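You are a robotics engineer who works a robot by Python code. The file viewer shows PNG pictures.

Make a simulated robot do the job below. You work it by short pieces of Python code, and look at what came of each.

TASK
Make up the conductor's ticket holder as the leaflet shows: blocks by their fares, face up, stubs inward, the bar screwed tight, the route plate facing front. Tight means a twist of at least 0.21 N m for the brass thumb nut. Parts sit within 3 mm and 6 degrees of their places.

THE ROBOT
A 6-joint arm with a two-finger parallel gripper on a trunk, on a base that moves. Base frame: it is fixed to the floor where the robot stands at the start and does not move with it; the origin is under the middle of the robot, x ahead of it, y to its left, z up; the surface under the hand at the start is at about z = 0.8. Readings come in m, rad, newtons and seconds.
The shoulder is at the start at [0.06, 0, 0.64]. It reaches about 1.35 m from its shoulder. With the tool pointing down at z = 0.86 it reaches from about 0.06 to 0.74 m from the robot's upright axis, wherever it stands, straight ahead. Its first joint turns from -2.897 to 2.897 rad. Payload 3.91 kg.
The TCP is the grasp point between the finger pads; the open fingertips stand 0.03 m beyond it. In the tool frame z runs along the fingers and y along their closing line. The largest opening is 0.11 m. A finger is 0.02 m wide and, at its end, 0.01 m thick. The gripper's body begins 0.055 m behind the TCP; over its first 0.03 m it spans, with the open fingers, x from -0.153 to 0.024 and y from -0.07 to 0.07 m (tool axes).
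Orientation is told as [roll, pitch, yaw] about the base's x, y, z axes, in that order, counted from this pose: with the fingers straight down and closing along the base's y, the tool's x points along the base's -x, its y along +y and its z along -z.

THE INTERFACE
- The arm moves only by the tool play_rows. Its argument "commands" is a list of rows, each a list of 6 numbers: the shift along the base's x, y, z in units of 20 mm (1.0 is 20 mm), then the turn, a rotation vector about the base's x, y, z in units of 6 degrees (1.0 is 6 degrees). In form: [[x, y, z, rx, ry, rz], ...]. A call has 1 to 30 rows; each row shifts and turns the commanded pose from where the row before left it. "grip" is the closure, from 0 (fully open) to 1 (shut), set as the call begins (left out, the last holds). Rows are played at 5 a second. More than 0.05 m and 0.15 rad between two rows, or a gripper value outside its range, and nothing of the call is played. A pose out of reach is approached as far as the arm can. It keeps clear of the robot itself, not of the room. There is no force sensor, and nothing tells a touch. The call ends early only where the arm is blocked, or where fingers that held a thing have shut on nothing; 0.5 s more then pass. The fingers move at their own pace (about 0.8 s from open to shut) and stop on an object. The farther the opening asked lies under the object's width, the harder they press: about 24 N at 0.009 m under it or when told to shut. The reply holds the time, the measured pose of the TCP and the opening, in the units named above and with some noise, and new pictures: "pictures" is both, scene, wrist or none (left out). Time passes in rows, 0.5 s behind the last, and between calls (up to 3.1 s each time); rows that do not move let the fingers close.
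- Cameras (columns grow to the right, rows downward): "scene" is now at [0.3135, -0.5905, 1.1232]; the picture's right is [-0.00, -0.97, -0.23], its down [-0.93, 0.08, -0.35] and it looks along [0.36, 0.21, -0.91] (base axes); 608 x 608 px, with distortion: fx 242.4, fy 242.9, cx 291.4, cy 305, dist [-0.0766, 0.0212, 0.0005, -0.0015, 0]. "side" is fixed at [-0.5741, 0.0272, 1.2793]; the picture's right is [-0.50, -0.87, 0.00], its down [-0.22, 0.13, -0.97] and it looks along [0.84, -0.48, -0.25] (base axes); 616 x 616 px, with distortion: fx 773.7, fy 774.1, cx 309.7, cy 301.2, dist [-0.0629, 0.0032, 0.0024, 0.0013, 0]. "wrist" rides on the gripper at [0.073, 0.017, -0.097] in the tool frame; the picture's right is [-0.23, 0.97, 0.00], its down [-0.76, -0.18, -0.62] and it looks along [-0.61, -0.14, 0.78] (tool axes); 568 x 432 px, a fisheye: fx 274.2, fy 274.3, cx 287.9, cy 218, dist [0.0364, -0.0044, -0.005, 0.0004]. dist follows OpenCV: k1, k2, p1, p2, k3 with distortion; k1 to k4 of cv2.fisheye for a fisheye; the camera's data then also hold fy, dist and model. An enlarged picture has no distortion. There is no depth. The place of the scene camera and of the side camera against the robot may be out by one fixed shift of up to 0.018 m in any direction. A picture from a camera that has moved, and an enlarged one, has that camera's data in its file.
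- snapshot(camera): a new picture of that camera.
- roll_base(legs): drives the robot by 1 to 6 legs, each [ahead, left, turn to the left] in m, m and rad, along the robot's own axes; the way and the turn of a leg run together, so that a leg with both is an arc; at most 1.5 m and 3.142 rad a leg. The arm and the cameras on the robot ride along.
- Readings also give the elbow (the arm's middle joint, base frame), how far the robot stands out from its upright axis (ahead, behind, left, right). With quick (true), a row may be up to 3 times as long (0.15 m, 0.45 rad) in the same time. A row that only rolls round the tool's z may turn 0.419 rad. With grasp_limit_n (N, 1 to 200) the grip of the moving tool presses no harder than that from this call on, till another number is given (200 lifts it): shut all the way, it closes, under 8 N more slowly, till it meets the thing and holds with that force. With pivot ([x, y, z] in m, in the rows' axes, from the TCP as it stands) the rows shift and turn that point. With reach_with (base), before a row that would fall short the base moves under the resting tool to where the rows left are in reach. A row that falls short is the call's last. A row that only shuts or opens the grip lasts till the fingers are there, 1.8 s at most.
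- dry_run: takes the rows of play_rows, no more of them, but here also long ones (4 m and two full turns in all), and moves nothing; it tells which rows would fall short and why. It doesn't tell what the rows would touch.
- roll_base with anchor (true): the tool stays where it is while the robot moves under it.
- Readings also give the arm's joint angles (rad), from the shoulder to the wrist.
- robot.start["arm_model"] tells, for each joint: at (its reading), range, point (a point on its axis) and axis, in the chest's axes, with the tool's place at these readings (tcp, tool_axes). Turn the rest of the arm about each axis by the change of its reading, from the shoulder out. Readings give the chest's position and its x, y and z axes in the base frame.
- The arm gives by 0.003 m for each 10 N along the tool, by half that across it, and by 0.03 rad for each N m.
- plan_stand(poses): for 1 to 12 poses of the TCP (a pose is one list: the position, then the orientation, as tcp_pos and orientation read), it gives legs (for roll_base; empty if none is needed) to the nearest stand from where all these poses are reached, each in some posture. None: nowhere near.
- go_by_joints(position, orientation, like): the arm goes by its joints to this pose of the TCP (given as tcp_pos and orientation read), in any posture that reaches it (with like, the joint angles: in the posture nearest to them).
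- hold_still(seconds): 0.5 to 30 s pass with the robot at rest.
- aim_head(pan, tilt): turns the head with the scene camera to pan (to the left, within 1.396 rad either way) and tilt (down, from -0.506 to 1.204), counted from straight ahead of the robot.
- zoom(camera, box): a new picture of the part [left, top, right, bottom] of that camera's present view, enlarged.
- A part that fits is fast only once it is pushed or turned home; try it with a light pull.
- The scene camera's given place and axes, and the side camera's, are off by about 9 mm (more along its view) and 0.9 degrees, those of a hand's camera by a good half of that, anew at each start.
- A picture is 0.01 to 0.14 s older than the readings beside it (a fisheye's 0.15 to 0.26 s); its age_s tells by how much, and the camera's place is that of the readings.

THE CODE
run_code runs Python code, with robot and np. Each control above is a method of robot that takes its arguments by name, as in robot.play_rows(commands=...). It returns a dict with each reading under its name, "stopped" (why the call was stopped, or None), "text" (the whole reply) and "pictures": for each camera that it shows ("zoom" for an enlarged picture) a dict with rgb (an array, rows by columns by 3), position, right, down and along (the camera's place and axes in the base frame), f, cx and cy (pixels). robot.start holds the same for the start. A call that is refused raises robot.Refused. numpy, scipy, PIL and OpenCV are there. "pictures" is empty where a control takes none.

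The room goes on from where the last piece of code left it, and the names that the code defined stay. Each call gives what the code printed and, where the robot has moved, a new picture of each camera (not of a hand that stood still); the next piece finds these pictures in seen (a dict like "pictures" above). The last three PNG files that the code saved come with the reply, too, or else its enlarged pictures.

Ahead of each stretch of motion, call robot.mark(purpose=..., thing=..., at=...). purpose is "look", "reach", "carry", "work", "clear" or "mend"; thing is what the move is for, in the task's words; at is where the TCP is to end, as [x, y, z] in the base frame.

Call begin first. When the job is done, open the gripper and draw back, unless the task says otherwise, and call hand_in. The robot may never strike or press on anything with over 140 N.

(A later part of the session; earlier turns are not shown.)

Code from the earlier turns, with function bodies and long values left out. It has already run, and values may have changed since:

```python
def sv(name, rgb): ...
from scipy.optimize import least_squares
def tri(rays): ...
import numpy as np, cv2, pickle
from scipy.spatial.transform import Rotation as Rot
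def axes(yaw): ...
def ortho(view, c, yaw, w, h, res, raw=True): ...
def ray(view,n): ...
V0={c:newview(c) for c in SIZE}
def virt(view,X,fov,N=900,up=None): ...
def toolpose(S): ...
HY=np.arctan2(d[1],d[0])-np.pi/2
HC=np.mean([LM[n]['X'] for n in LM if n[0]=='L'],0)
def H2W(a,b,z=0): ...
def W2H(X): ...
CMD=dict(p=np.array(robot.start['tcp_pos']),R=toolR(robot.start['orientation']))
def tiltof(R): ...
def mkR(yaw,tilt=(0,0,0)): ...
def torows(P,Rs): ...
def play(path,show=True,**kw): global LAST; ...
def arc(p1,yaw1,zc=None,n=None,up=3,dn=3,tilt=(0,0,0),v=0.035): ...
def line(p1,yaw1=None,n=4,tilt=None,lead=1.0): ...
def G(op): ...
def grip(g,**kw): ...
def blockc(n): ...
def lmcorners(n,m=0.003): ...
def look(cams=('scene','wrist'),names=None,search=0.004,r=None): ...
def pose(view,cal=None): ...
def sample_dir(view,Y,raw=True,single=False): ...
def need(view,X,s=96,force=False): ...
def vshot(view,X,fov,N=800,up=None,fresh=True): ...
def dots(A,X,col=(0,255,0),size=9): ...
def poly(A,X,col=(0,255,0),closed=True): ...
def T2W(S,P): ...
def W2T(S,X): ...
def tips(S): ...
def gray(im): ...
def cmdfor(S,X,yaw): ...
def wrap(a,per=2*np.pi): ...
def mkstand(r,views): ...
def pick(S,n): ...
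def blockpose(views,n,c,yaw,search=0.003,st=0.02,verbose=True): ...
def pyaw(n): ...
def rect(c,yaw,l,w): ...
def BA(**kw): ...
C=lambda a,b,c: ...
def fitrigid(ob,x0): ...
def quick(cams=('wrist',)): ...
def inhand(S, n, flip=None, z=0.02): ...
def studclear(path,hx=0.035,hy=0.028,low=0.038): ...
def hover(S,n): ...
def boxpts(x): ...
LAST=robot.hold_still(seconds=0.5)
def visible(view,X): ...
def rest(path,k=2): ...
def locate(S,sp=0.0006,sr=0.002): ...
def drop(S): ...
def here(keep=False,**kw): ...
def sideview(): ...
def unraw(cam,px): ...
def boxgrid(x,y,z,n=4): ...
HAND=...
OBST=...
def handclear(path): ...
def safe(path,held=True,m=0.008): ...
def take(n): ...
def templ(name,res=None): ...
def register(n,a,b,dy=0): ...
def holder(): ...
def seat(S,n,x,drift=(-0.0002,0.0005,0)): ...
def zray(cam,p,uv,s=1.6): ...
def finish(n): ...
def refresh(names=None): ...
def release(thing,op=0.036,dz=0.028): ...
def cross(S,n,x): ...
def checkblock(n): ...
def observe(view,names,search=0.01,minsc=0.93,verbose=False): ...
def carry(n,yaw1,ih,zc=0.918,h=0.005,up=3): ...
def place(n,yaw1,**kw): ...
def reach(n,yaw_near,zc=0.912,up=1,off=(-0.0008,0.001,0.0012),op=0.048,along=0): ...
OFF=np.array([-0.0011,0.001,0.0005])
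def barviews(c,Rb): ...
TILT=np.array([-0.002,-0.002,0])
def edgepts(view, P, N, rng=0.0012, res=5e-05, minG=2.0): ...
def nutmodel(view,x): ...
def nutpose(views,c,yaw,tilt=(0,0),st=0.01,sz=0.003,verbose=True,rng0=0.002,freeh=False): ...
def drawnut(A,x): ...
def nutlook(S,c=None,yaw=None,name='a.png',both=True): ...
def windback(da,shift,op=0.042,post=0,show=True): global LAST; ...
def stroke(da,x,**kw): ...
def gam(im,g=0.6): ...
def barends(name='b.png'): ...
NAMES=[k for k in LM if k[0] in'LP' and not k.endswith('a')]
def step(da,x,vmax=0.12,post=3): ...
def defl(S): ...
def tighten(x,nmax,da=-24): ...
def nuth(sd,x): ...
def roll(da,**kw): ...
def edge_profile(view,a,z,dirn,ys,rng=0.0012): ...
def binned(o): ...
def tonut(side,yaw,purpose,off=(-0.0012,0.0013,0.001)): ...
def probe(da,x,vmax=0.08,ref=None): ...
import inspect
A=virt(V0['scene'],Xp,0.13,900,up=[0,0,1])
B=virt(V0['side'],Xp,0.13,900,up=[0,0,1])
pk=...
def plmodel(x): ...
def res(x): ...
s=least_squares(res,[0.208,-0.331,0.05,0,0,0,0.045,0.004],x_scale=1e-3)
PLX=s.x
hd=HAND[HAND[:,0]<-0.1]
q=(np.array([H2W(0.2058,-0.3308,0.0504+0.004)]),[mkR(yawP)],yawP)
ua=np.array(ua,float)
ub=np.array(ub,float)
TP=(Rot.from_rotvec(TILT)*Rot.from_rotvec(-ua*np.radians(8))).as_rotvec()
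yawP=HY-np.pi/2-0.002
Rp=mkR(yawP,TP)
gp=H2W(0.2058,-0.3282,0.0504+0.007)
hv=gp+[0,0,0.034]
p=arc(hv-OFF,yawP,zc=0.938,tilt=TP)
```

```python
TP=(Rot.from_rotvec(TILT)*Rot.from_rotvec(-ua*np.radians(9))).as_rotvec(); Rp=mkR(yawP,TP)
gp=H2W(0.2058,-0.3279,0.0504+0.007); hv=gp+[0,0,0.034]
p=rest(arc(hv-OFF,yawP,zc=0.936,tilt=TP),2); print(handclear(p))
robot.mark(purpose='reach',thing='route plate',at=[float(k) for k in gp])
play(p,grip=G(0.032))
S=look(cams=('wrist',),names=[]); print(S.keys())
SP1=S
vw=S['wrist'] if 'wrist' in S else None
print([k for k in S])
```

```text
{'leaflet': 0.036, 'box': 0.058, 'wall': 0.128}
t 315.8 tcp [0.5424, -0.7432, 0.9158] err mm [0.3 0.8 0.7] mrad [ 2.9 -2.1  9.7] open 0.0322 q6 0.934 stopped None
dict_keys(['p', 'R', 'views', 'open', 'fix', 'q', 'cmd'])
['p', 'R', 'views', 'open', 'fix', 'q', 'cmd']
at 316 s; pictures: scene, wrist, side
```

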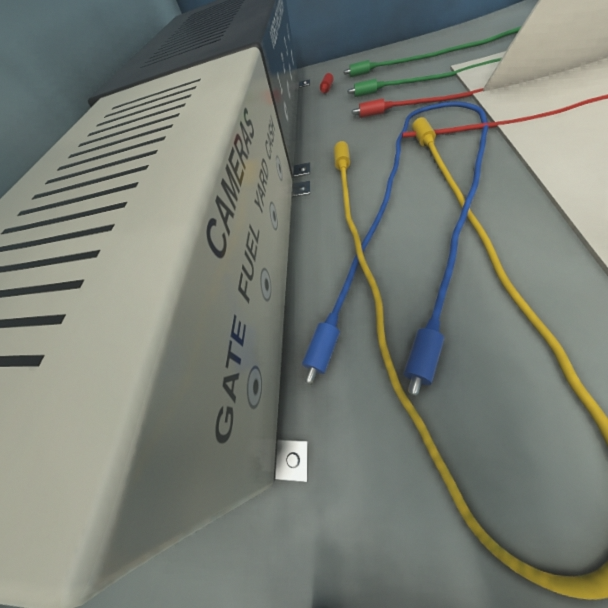

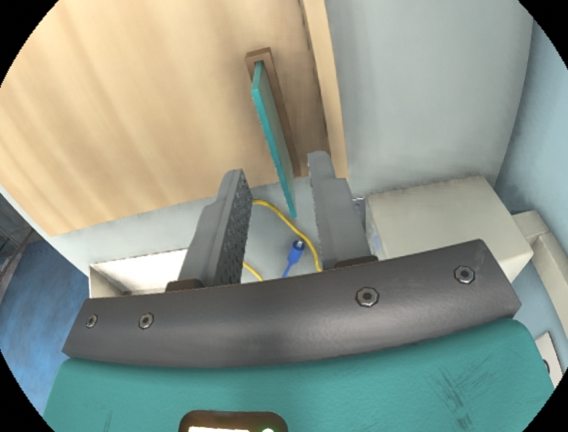

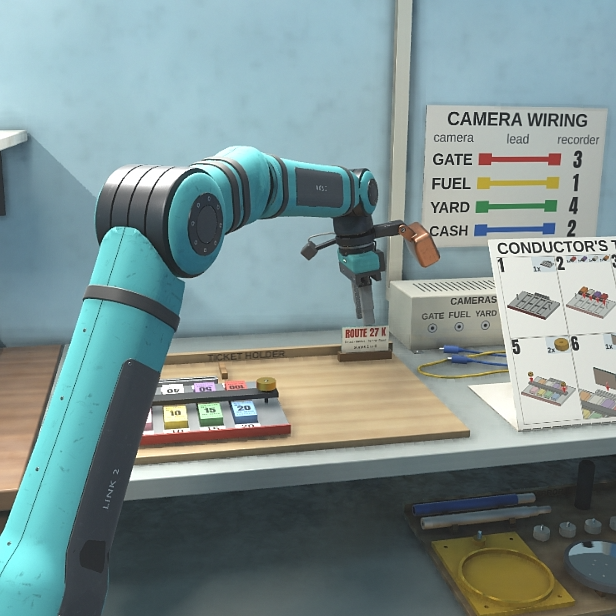

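```python
vw=SP1['views']['wrist']; Pm=plmodel(PLX); w,t=PLX[6],PLX[7]
top=Pm([(-t/2,w,0),(t/2,w,0),(t/2,-w,0),(-t/2,-w,0)])
ims=[]
PV=[]
for X,fov in [(Pm((0,w,-0.01))[0],0.05),(Pm((0,-w,0))[0],0.05)]:
    Vw=vshot(vw,X,fov,800); PV.append(Vw); Vd=(Vw[0].copy(),)+tuple(Vw[1:])
    dots(Vd,top,(255,0,0)); dots(Vd,Pm([(-t/2,w,-0.048),(t/2,w,-0.048),(t/2,-w,-0.048)]),(255,0,0)); dots(Vd,tips(SP1)); ims.append(Vd[0])
sv('a.png',np.hstack(ims))
sd=sideview(); Vs=vshot(sd,Pm((0,0,0))[0],0.13,900,up=[0,0,1]); Vd=(Vs[0].copy(),)+tuple(Vs[1:]); dots(Vd,top,(255,0,0)); dots(Vd,tips(SP1)); sv('b.png',Vd[0])
print(np.round(W2T(SP1,top)*1000,1))
```

```text
[[ 47.4  -2.8  34.3]
 [ 47.4   0.5  34.3]
 [-40.8  -0.4  48. ]
 [-40.8  -3.7  48. ]]
at 316 s; pictures: a.png, b.png
```

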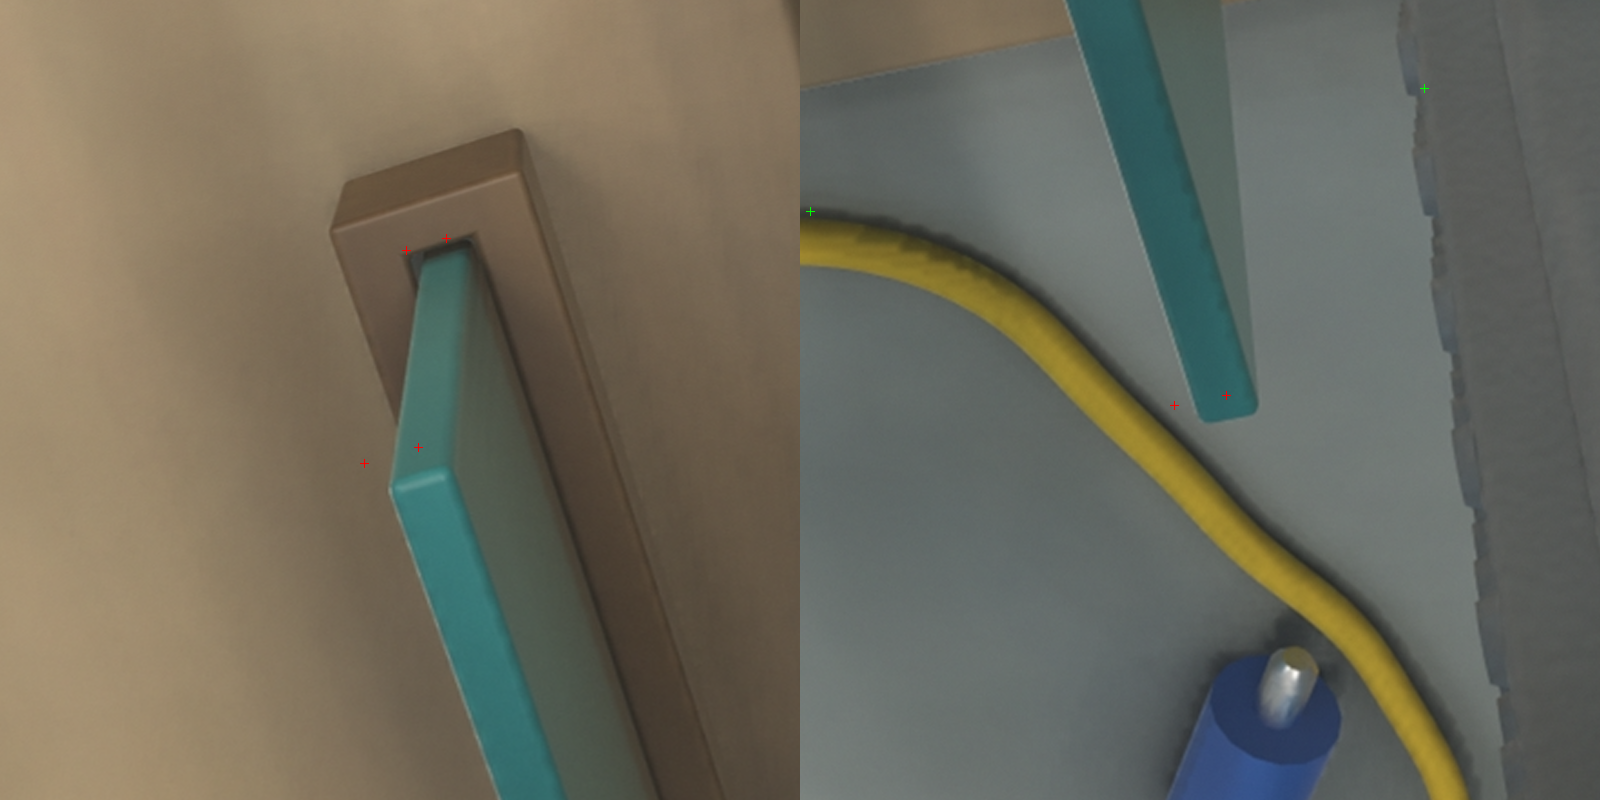

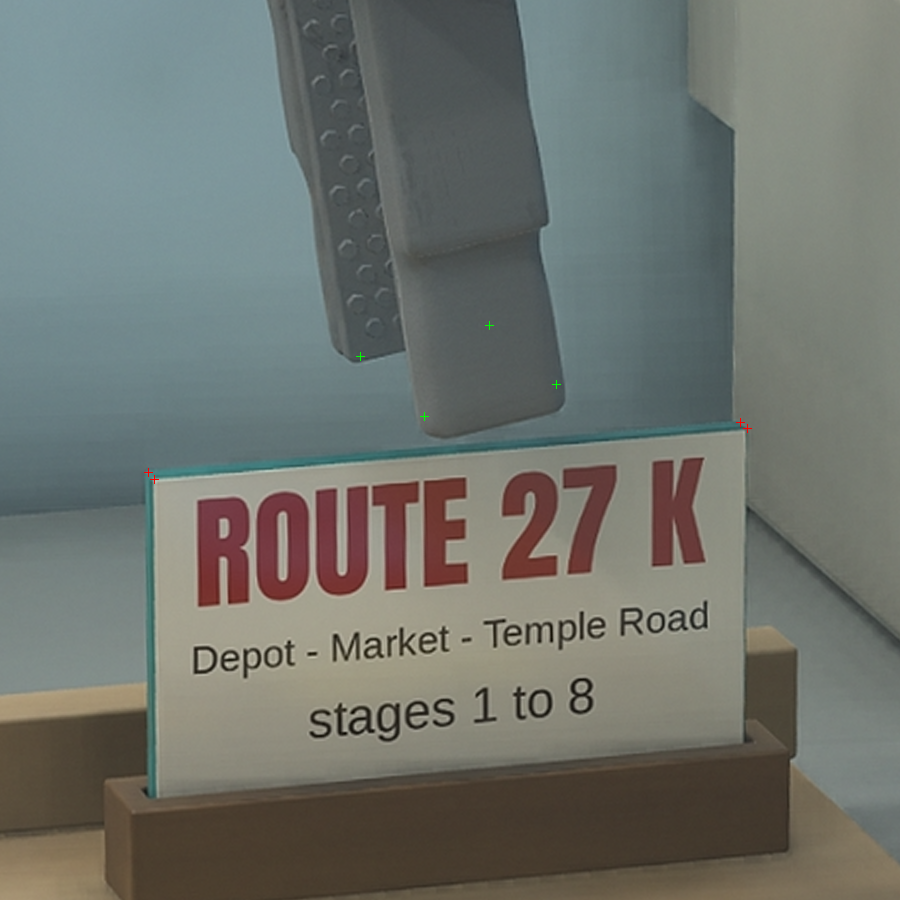

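```python
def res2(x):
    xx=np.r_[x[:6],0.045,x[6]]; P=plmodel(xx); w,t=0.045,x[6]; out=[]
    for V,q,px in [(PV[0],(-t/2,w,0),(390,487)),(PV[0],(t/2,w,0),(449,470)),(PV[1],(-t/2,-w,0),(402,424)),(PV[1],(t/2,-w,0),(460,413))]:
        out+=list(V[2](P(q)[0])-px)
    for V,q,px in [(PV[0],(-t/2,w),(423,262)),(PV[0],(t/2,w),(469,250)),(PV[1],(t/2,-w),(422,10))]:
        p0=V[2](P(q+(0,))[0]); p1=V[2](P(q+(-0.05,))[0]); d=(p1-p0)/np.linalg.norm(p1-p0); e=np.array(px)-p0; out.append(d[0]*e[1]-d[1]*e[0])
    out+=list((x[:3]-PLX[:3])/0.001)+list((x[3:6]-PLX[3:6])/0.005)
    return np.array(out)
s=least_squares(res2,np.r_[PLX[:6],0.0035],x_scale=1e-3); print(np.round(s.x*1000,2),np.round(s.fun,1)); PL2=np.r_[s.x[:6],0.045,s.x[6]]
Pm=plmodel(PL2); print(np.round(W2T(SP1,Pm([(0,.045,0),(0,-.045,0),(0,0,0),(0,0,-0.012),(0,0,-0.06)]))*1000,2))
print(np.round(W2H(toolpose(SP1)[1])*1000,1), np.round(W2H(CMD['p'])*1000,1))
```

```text
[ 207.04 -333.03   50.14    1.68   -4.37    1.21    3.71] [-0.4  0.2  0.7 -0.5 -0.  -0.1 -0.6  0.3 -0.7  1.  -0.5  1.3 -2.3 -0.3  0.7  0.4  0.6]
[[ 45.52  -0.07  34.79]
 [-43.38  -0.61  48.79]
 [  1.07  -0.34  41.79]
 [  2.93  -0.33  53.65]
 [ 10.4   -0.31 101.06]]
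[ 207.2 -327.6   91.6] [ 207.2 -328.5   90.9]
at 316 s; pictures: none, as the robot has not moved
```

```python
tgt=CMD['p']+[0,0,-0.034]-ua*0.0003-ub*0.001
robot.mark(purpose='reach',thing='route plate',at=[float(k) for k in tgt])
play(line(tgt,CMD['yaw']-0.005,n=5,tilt=TP))
grip(1.0)
print(LAST['text'])
```

```text
t 317.2 tcp [0.5413, -0.7428, 0.8825] err mm [-0.2  2.1  1.4] mrad [ 4.   1.5 11.2] open 0.0322 q6 0.939 stopped None
t 317.8 tcp [0.5419, -0.7448, 0.8816] err mm [0.4 0.1 0.5] mrad [4.6 3.3 1.7] open 0.0032 q6 0.948 stopped None
t: 317.8
tcp_pos: [0.5419, -0.7448, 0.8816]
orientation: [-0.001, -0.155, -1.889]
opening: 0.0032
joint angles: [0.969, 0.48, 0.0, 1.274, -0.127, 1.288, 0.948]
elbow: [0.2354, -0.2617, 1.1444]
joints allow a turn about the tool's z of: [1.92, -3.84]
robot x, y, heading: [0.0019, 0.0031, 0.002]
stands out: [0.618, 0.305, 0.305, 0.893]
chest position: [0.0622, -0.0021, 0.6385]
chest axes: [[1.0, 0.0, -0.0034], [0.0, 1.0, 0.0036], [0.0034, -0.0036, 1.0]]
head pan, tilt: [0.229, -0.365]
at 318 s; pictures: scene, wrist, side
```

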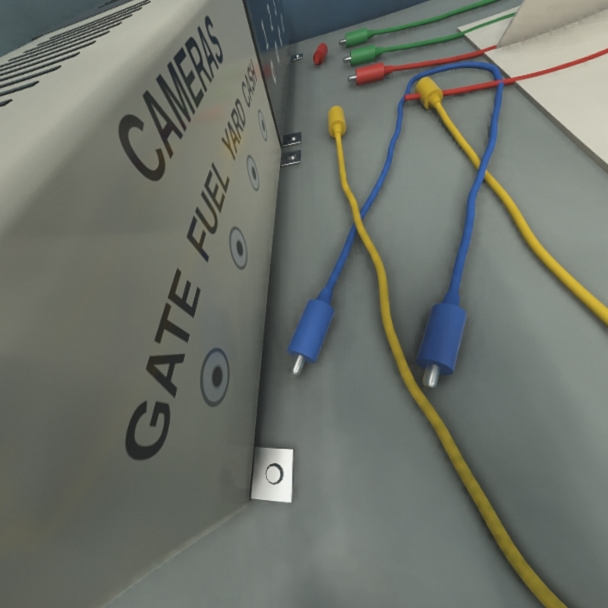

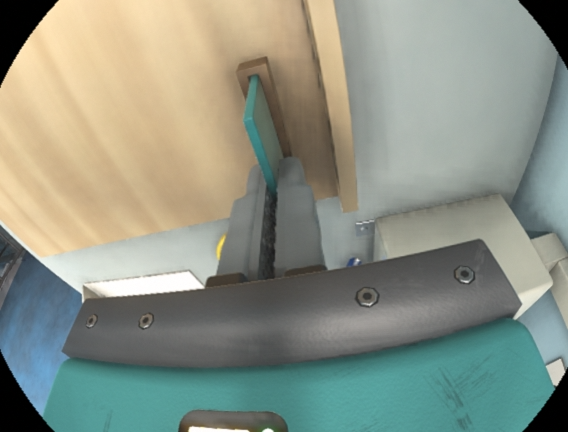

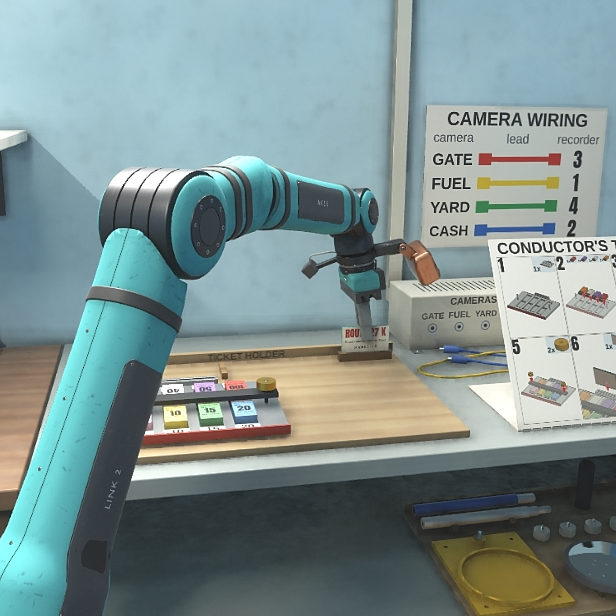

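```python
SP2=look(cams=('wrist',),names=[])
hs=H2W(0.1031,0.0038,0.084)-np.array([0,0.0008,0.001])
def carry(p1,zc,n,k0,k1,kup,kdn):
    p0=CMD['p'].copy(); k=np.arange(1,n+1)
    S_=lambda x:(lambda y:y*y*(3-2*y))(np.clip(x,0,1))
    s=S_((k-k0)/(k1-k0)); P=p0+np.outer(s,p1-p0)
    P[:,2]=p0[2]+(zc-p0[2])*S_(k/kup)+(p1[2]-zc)*S_((k-kdn)/(n-kdn))
    return P,[CMD['R'].copy()]*n,CMD['yaw']
p=rest(carry(hs,HC[2]+0.108,24,4.6,22.5,9,15),3)
print(np.round(np.array([W2H(k) for k in p[0]])*1000,1)); print(handclear(p)); print(robot.dry_run(commands=torows(*p[:2]))['text'])
sv('a.png',ortho(V0['scene'],H2W(0.13,-0.12,0.0),HY,0.55,0.25,0.0004))
```

```text
[[ 206.9 -329.5   58.7]
 [ 206.9 -329.5   63.3]
 [ 206.9 -329.5   70.1]
 [ 206.9 -329.5   78.2]
 [ 206.7 -329.    86.7]
 [ 205.1 -323.7   94.8]
 [ 201.8 -313.2  101.6]
 [ 197.1 -298.1  106.2]
 [ 191.2 -279.1  108. ]
 [ 184.3 -257.   108. ]
 [ 176.6 -232.4  108. ]
 [ 168.4 -206.   108. ]
 [ 159.9 -178.5  108. ]
 [ 151.2 -150.7  108. ]
 [ 142.6 -123.2  108. ]
 [ 134.4  -96.7  107.1]
 [ 126.7  -71.9  104.8]
 [ 119.7  -49.4  101.5]
 [ 113.7  -30.1   97.6]
 [ 108.8  -14.6   93.4]
 [ 105.4   -3.6   89.5]
 [ 103.6    2.3   86.2]
 [ 103.3    3.    83.9]
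 [ 103.3    3.    83. ]
 [ 103.3    3.    83. ]
 [ 103.3    3.    83. ]
 [ 103.3    3.    83. ]]
{'leaflet': 0.097, 'box': 0.026, 'wall': 0.129}
every row is in reach
Traceback (most recent call last):
  File "code89", line 11, in <module>
    sv('a.png',ortho(V0['scene'],H2W(0.13,-0.12,0.0),HY,0.55,0.25,0.0004))
    ~~^^^^^^^^^^^^^^^^^^^^^^^^^^^^^^^^^^^^^^^^^^^^^^^^^^^^^^^^^^^^^^^^^^^^
  File "code2", line 4, in sv
    def sv(name, rgb): Image.fromarray(np.ascontiguousarray(rgb)).save(name)
                                       ~~~~~~~~~~~~~~~~~~~~^^^^^
ValueError: setting an array element with a sequence. The requested array has an inhomogeneous shape after 3 dimensions. The detected shape was (2, 625, 1375) + inhomogeneous part.
at 318 s; pictures: scene, wrist, side
```

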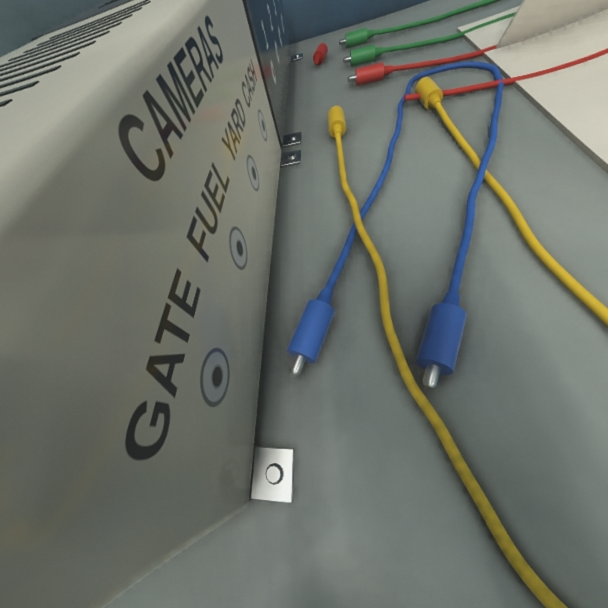

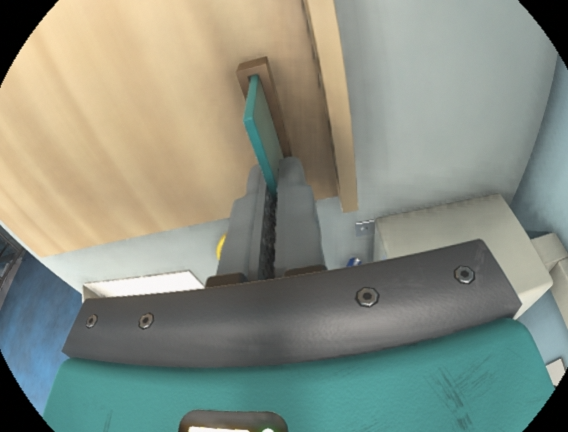

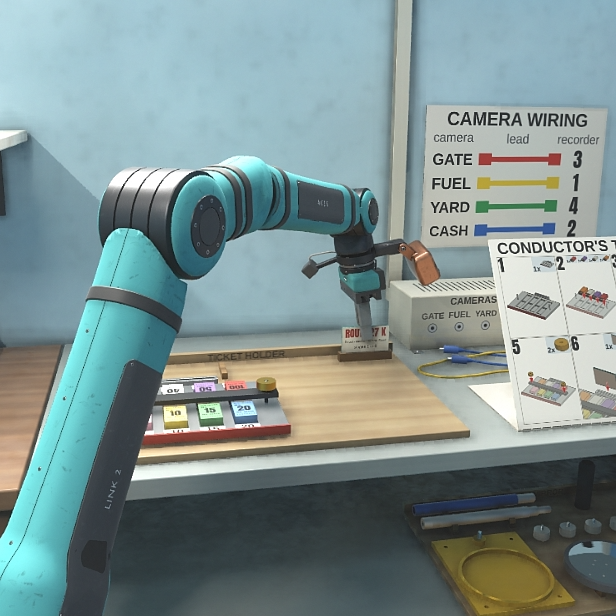

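```python
sv('a.png',ortho(V0['scene'],H2W(0.13,-0.12,0.0),HY,0.55,0.25,0.0004)[0])
sv('b.png',virt(V0['side'],H2W(0.12,0,0.0),0.22,900,up=[0,0,1])[0])
```

```text
at 318 s; pictures: a.png, b.png
```

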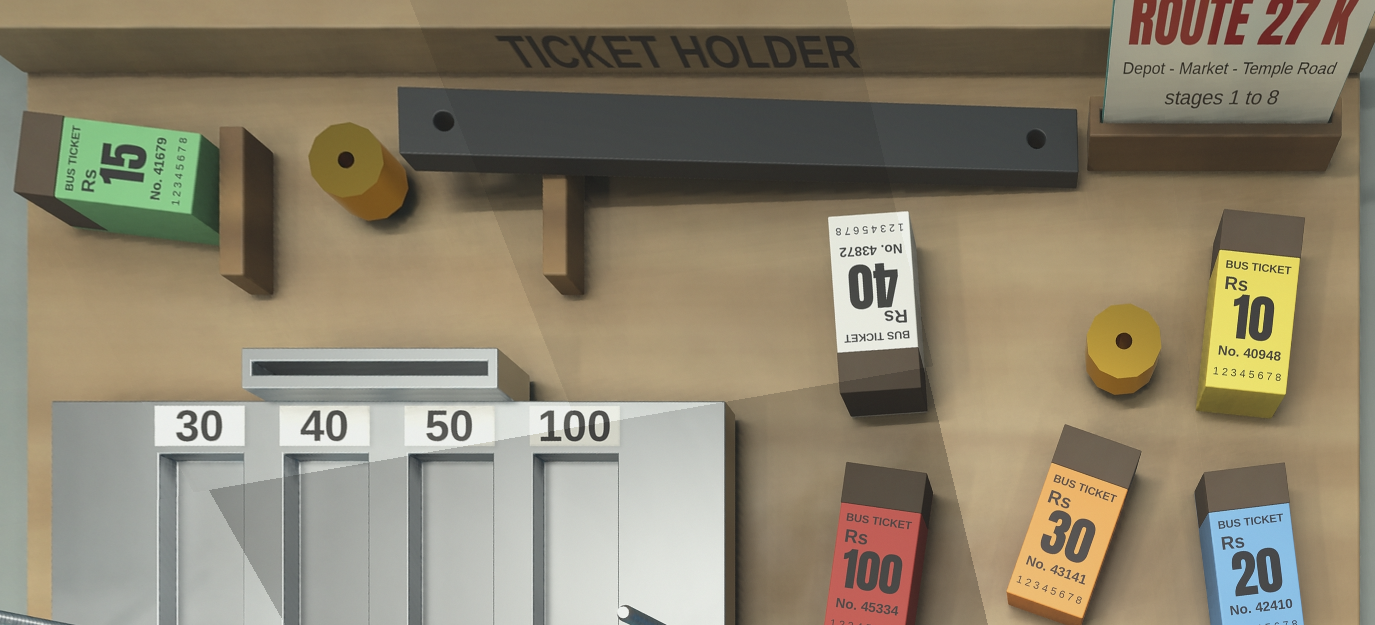

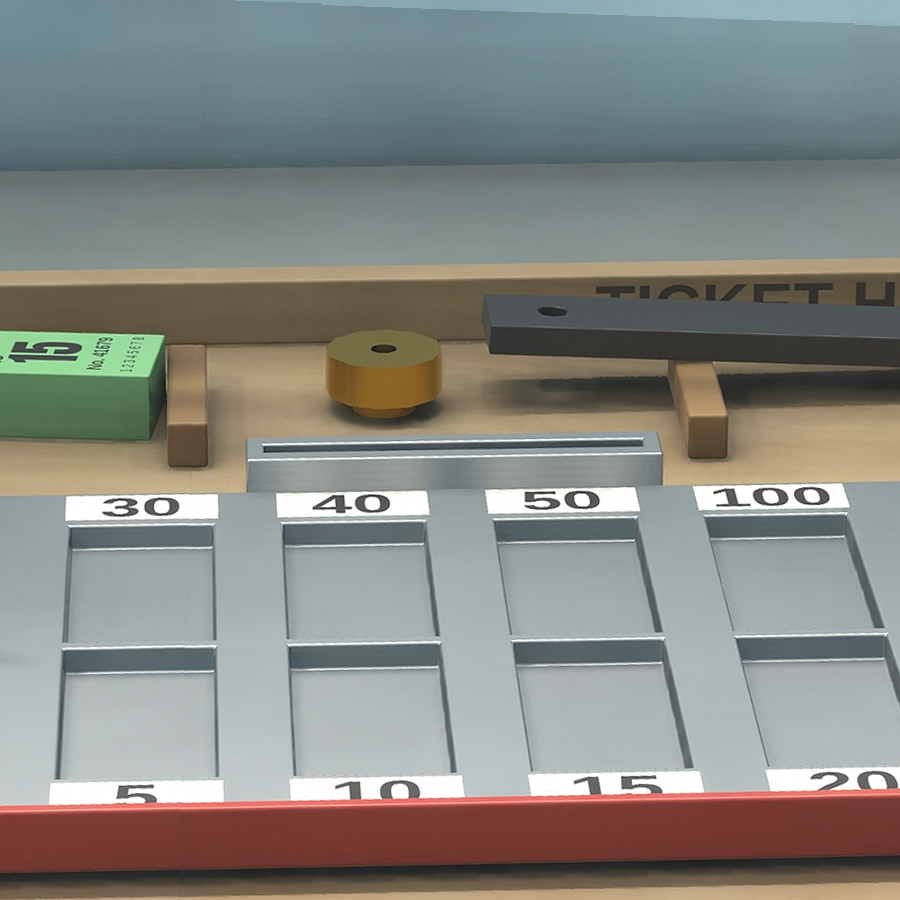

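```python
hs=H2W(0.1031,0.0038,0.086)-np.array([0,0.0008,0.001])
p=rest(carry(hs,HC[2]+0.104,23,4.6,21.5,8.5,15),3)
robot.mark(purpose='carry',thing='route plate',at=[float(k) for k in H2W(0.1031,0.0038,0.061)])
play(p)
SP3=here(names=NAMES)
print(np.round(W2H(toolpose(SP3)[1])*1000,1))
```

```text
t 323.1 tcp [0.5461, -0.3955, 0.9117] err mm [0.6 1.1 2.5] mrad [6.2 1.7 3.8] open 0.0031 q6 1.3 stopped None
fix [-1.  -0.1 -2.  -3.8  1.5  1.2] max res 1.1 true-cmd mm [-0.43  0.99  0.53] [2.4 3.3 5. ]
[102.6   3.8  85.5]
at 323 s; pictures: scene, wrist, side, 1248_zoom.png, 1249_zoom.png, 1250_zoom.png
```

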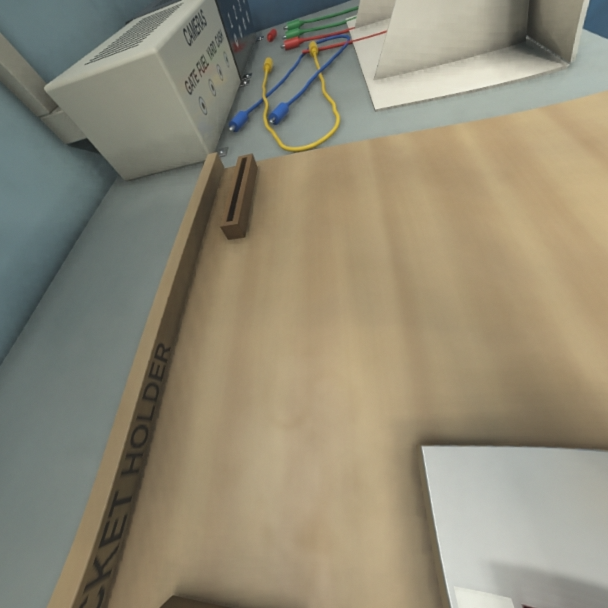

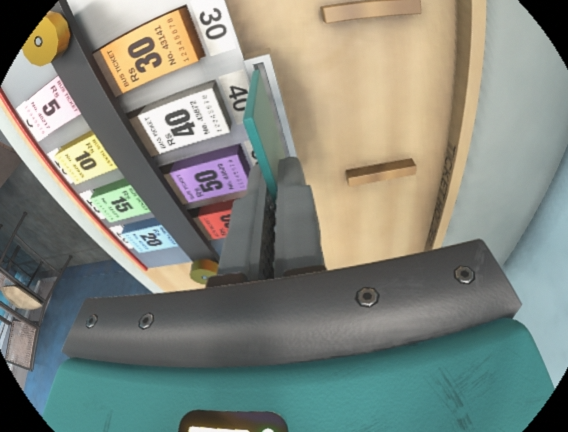

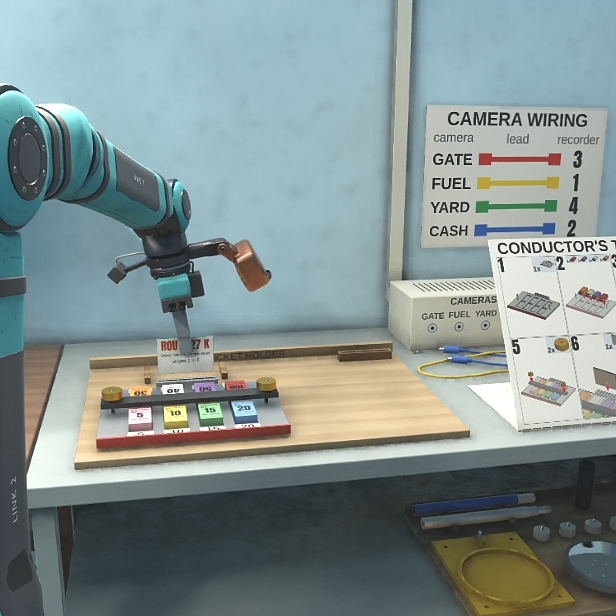

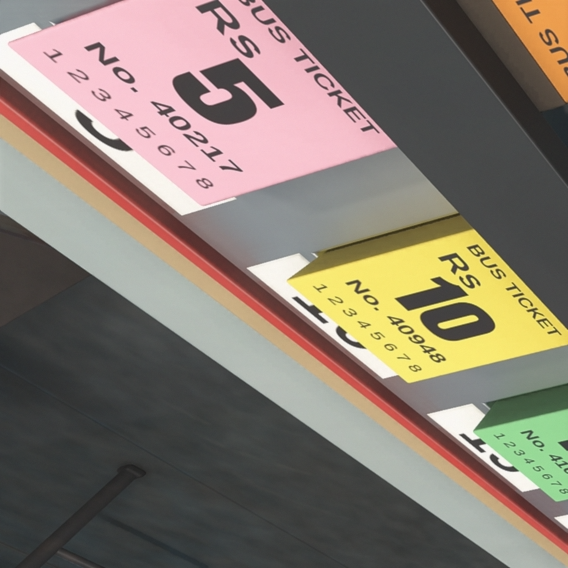

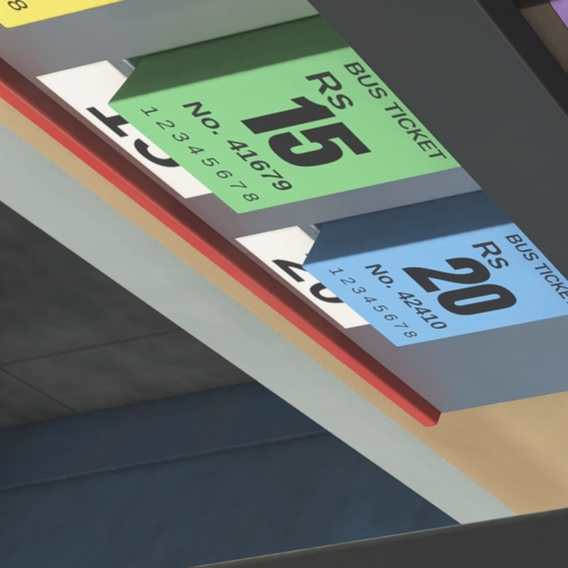

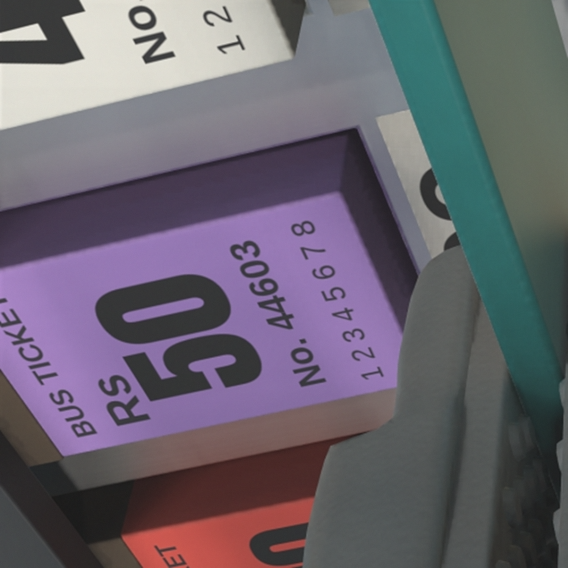

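```python
vw=SP3['views']['wrist']; sd=sideview()
W1=vshot(vw,H2W(0.103,0.045,0.025),0.045,900); W2=vshot(vw,H2W(0.103,-0.02,0.012),0.06,900)
SS=vshot(sd,H2W(0.103,0.0,0.04),0.125,1250,up=[0,0,1])
sv('a.png',np.hstack([W1[0],W2[0]])); sv('b.png',SS[0])
SC=virt(V0['scene'],H2W(0.103,0,0.008),0.11,1100,up=[0,0,1]); sv('c.png',SC[0][250:850])
```

```text
at 323 s; pictures: a.png, b.png, c.png
```

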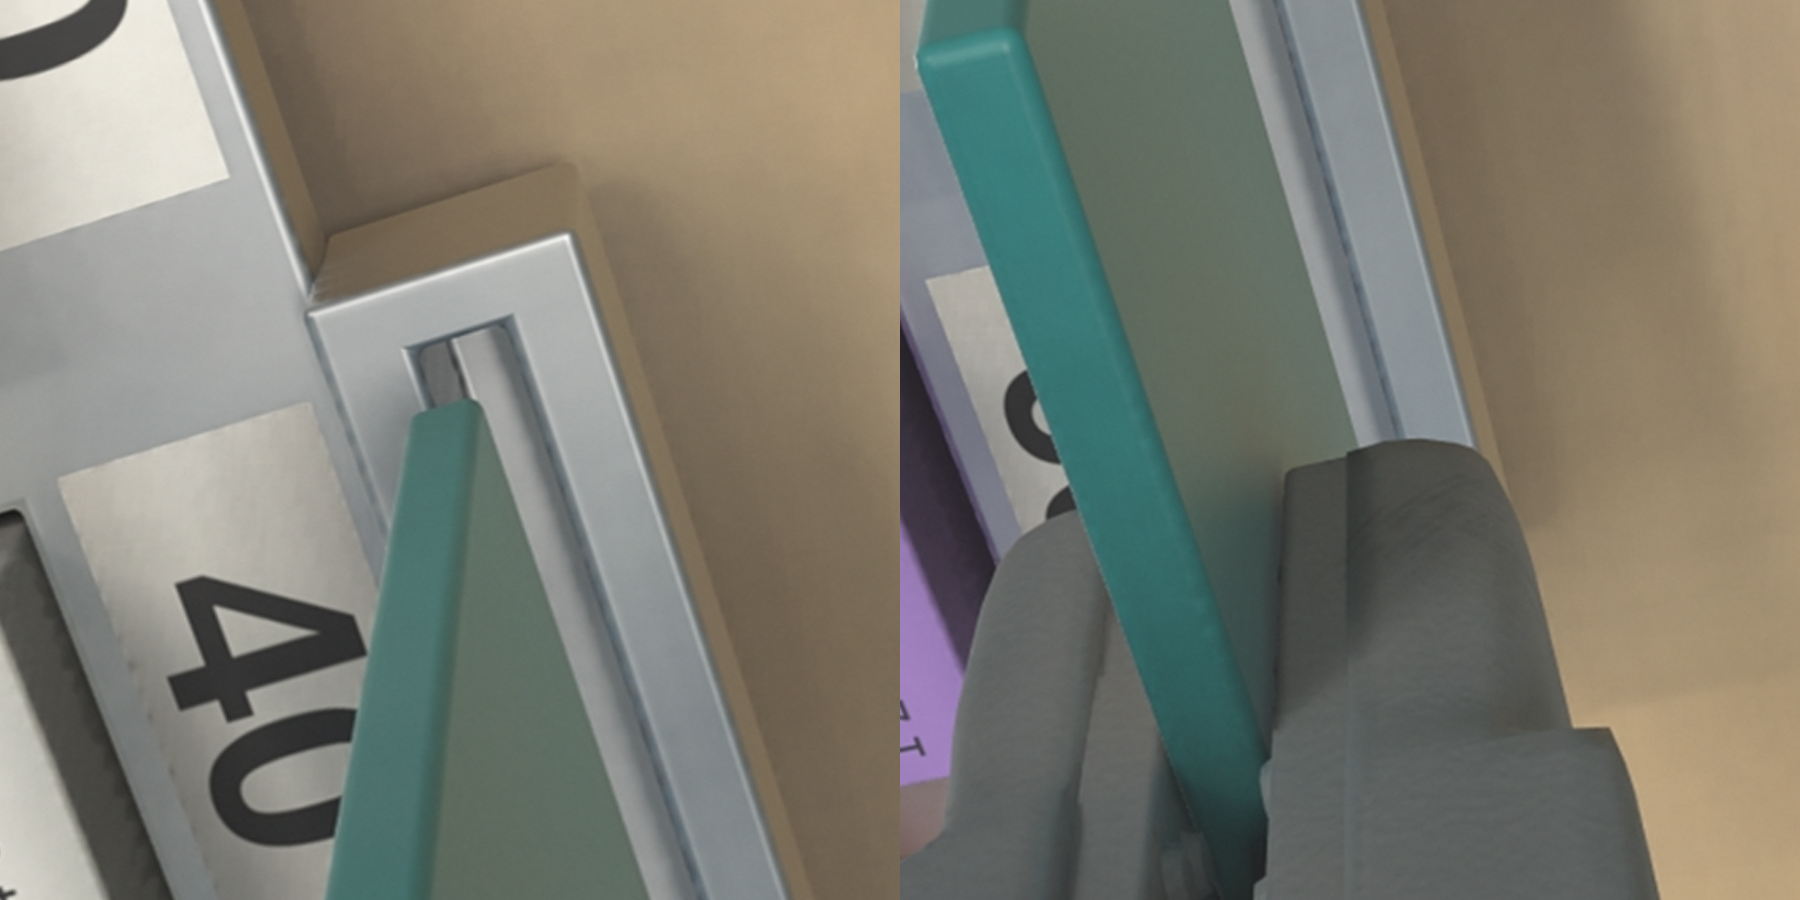

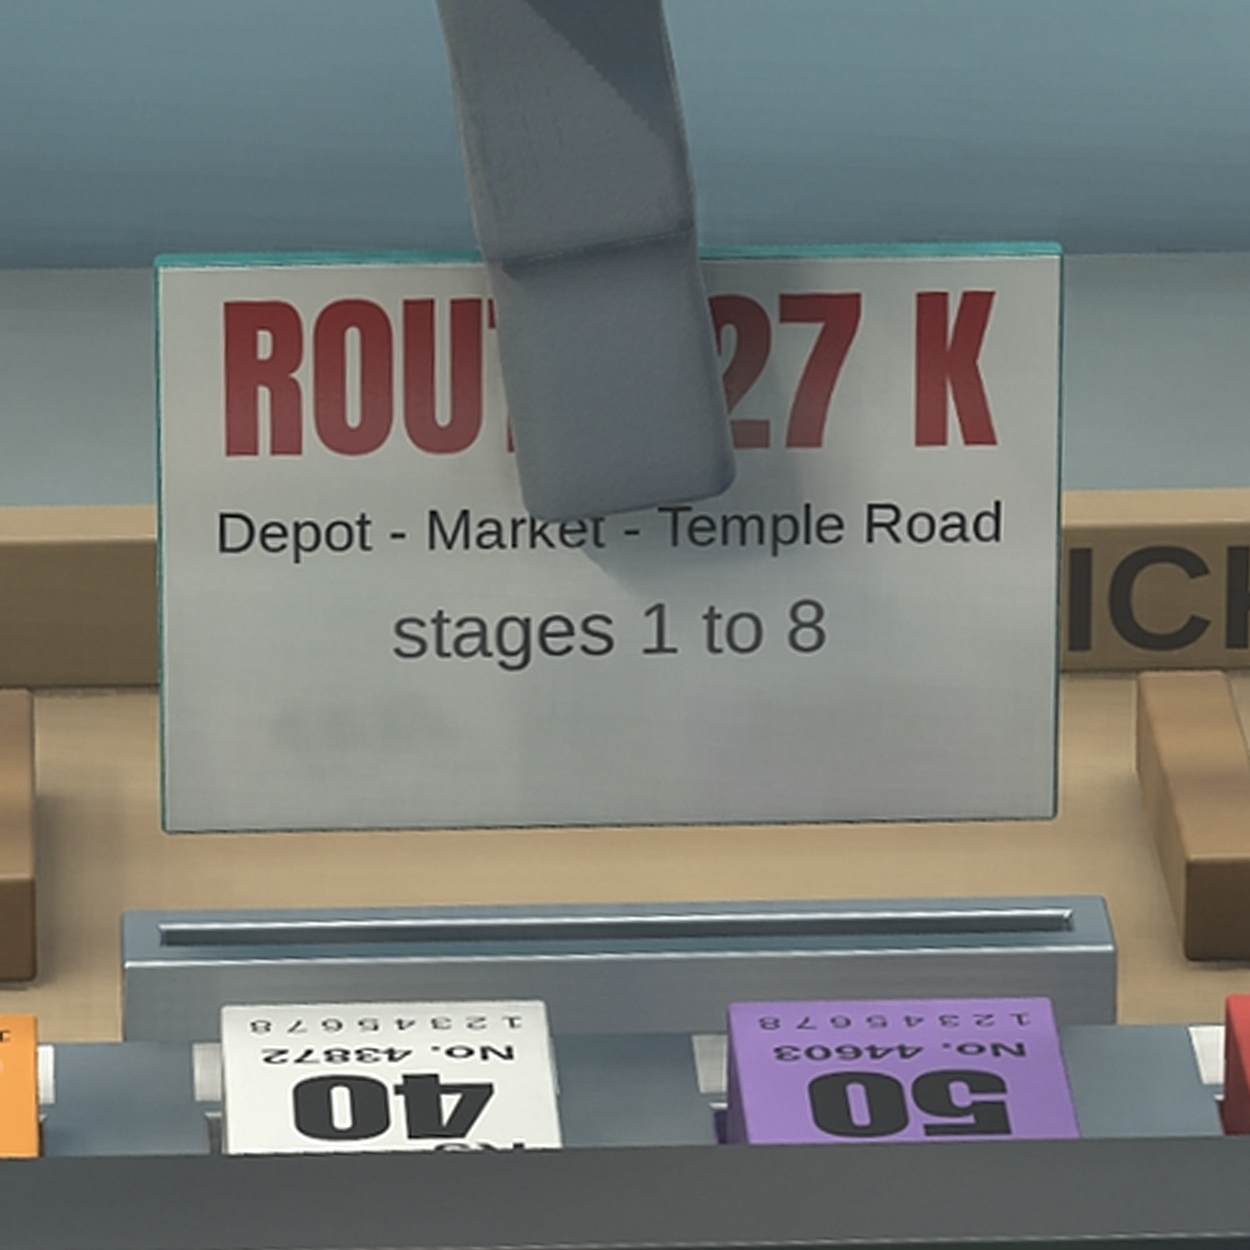

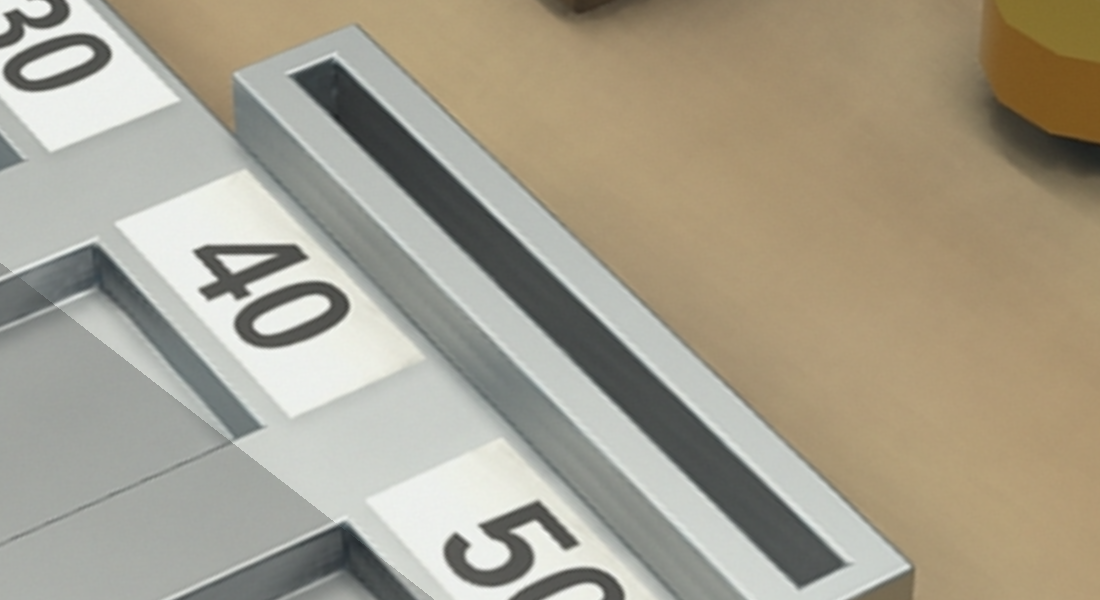

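```python
def linres(V,p0,p1,px):
    p0=V[2](p0); p1=V[2](p1); d=(p1-p0)/np.linalg.norm(p1-p0); e=np.array(px)-p0; return [d[0]*e[1]-d[1]*e[0]]
def res3(x):
    P_=plmodel(np.r_[x[:6],0,0]); Q_=plmodel(np.r_[x[6:10],0,0,0,0]); sh=ub*x[10]+np.array([0,0,x[11]]); t=x[12]/2; h=x[13]; iw,it=x[14],x[15]; ow,ot=0.05,x[16]; w=0.045
    P=lambda *q:P_(q)[0]; Q=lambda *q:Q_(q)[0]; o=[]
    for V,X,px in [(W1,Q(-ot,ow,0),(307,312)),(W1,Q(ot,ow,0),(575,230)),(W1,Q(-it,iw,0),(402,348)),(W1,Q(it,iw,0),(515,314)),(W1,P(-t,w,0),(413,415)),(W1,P(t,w,0),(480,396)),(W2,P(-t,w,h),(15,56)),(W2,P(t,w,h),(121,30)),
        (SS,P(-t,w,h)+sh,(158,267)),(SS,P(-t,-w,h)+sh,(1063,255)),(SS,P(-t,w,0)+sh,(164,833)),(SS,P(-t,-w,0)+sh,(1058,819)),
        (SS,Q(ot,ow,0)+sh,(122,912)),(SS,Q(ot,-ow,0)+sh,(1105,895)),(SS,Q(-ot,ow,0)+sh,(124,965)),(SS,Q(-ot,-ow,0)+sh,(1116,947)),(SS,Q(it,iw,0)+sh,(159,924)),(SS,Q(it,-iw,0)+sh,(1072,909))]:
        o+=list(V[2](X)-px)
    o+=linres(W1,P(-t,w,0),P(-t,w,h),(327,900))+linres(W1,P(t,w,0),P(t,-w,0),(651,900))+linres(W2,P(t,w,0),P(t,-w,0),(329,0))+linres(W2,P(t,w,0),P(t,-w,0),(459,448))
    o+=linres(W1,Q(it,w,0),Q(it,-w,0),(708,900))+linres(W2,Q(it,w,0),Q(it,-w,0),(506,438))+linres(W1,Q(ot,w,0),Q(ot,-w,0),(790,900))+linres(W2,Q(ot,w,0),Q(ot,-w,0),(577,447))
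    o+=linres(W2,P(-t,w,h),P(-t,-w,h),(180,510))+linres(W2,P(t,w,h),P(t,-w,h),(365,760))
    return np.array(o+[x[10]/0.001,x[11]/0.001])
s=least_squares(res3,[0.103,0,0.018,0,0,0,0.103,0,0.008,0,0,0,0.004,0.06,0.046,0.003,0.008],x_scale=1e-3)
print('plate bottom a,b,z,yaw,lean,roll',np.round(s.x[:6]*1000,2),'slot',np.round(s.x[6:10]*1000,2),'rest',np.round(s.x[10:]*1000,2)); print(np.round(s.fun,1)); F3=s.x
```

```text
plate bottom a,b,z,yaw,lean,roll [102.66   0.69  19.35  -3.48  -1.31  -0.42] slot [103.15  -0.06   7.47  -1.8 ] rest [ 0.78  0.1   3.73 59.38 46.34  3.26  7.77]
[-1.4 -0.3 -1.7 -1.1  1.5  0.7  0.3  0.4 -0.3  0.9  1.1 -0.7  1.2 -0.5 -0.8  1.3 -2.6  0.3  2.1 -0.2 -1.3  0.1  0.7  0.2 -1.1 -1.7  1.  -0.5 -1.7 -1.2  2.7
  0.7 -1.4  1.1  1.6  1.4 -1.8 -0.2  0.3 -0.8  1.6  0.   0.3 -0.7  0.9  0.7  0.8  0.1]
at 323 s; pictures: none, as the robot has not moved
```

```python
PB=W2T(SP3,plmodel(np.r_[F3[:6],0,0])([(0,0.045,0),(0,0,0),(0,-0.045,0),(0,0,0.06)]))
play(rest(line(CMD['p']+ua*0.0005-ub*0.0009+[0,0,-0.0098],n=4,tilt=TP),2))
def plnow():
    global SPn
    SPn=here(names=NAMES); print(np.round((np.array([W2H(k) for k in T2W(SPn,PB)])-F3[6:9])*1000,2))
    V=vshot(SPn['views']['wrist'],H2W(0.103,0.04,0.012),0.04,800); sd=sideview(); U=vshot(sd,H2W(0.103,0.0,0.03),0.125,1000,up=[0,0,1])
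    sv('a.png',np.hstack([V[0],U[0][100:900]]))
plnow()
```

```text
t 324.4 tcp [0.5461, -0.3967, 0.8998] err mm [0.4 0.9 0.4] mrad [6.2 1.8 4. ] open 0.0031 q6 1.302 stopped None
fix [-0.8 -0.3 -0.3 -3.   2.3  0.7] max res 1.5 true-cmd mm [-0.44  0.61  0.05] [3.2 4.1 4.7]
[[  0.23  44.51   1.59]
 [  0.05  -0.49   1.59]
 [ -0.13 -45.49   1.59]
 [  0.03  -0.49  61.59]]
at 324 s; pictures: scene, wrist, side, a.png
```

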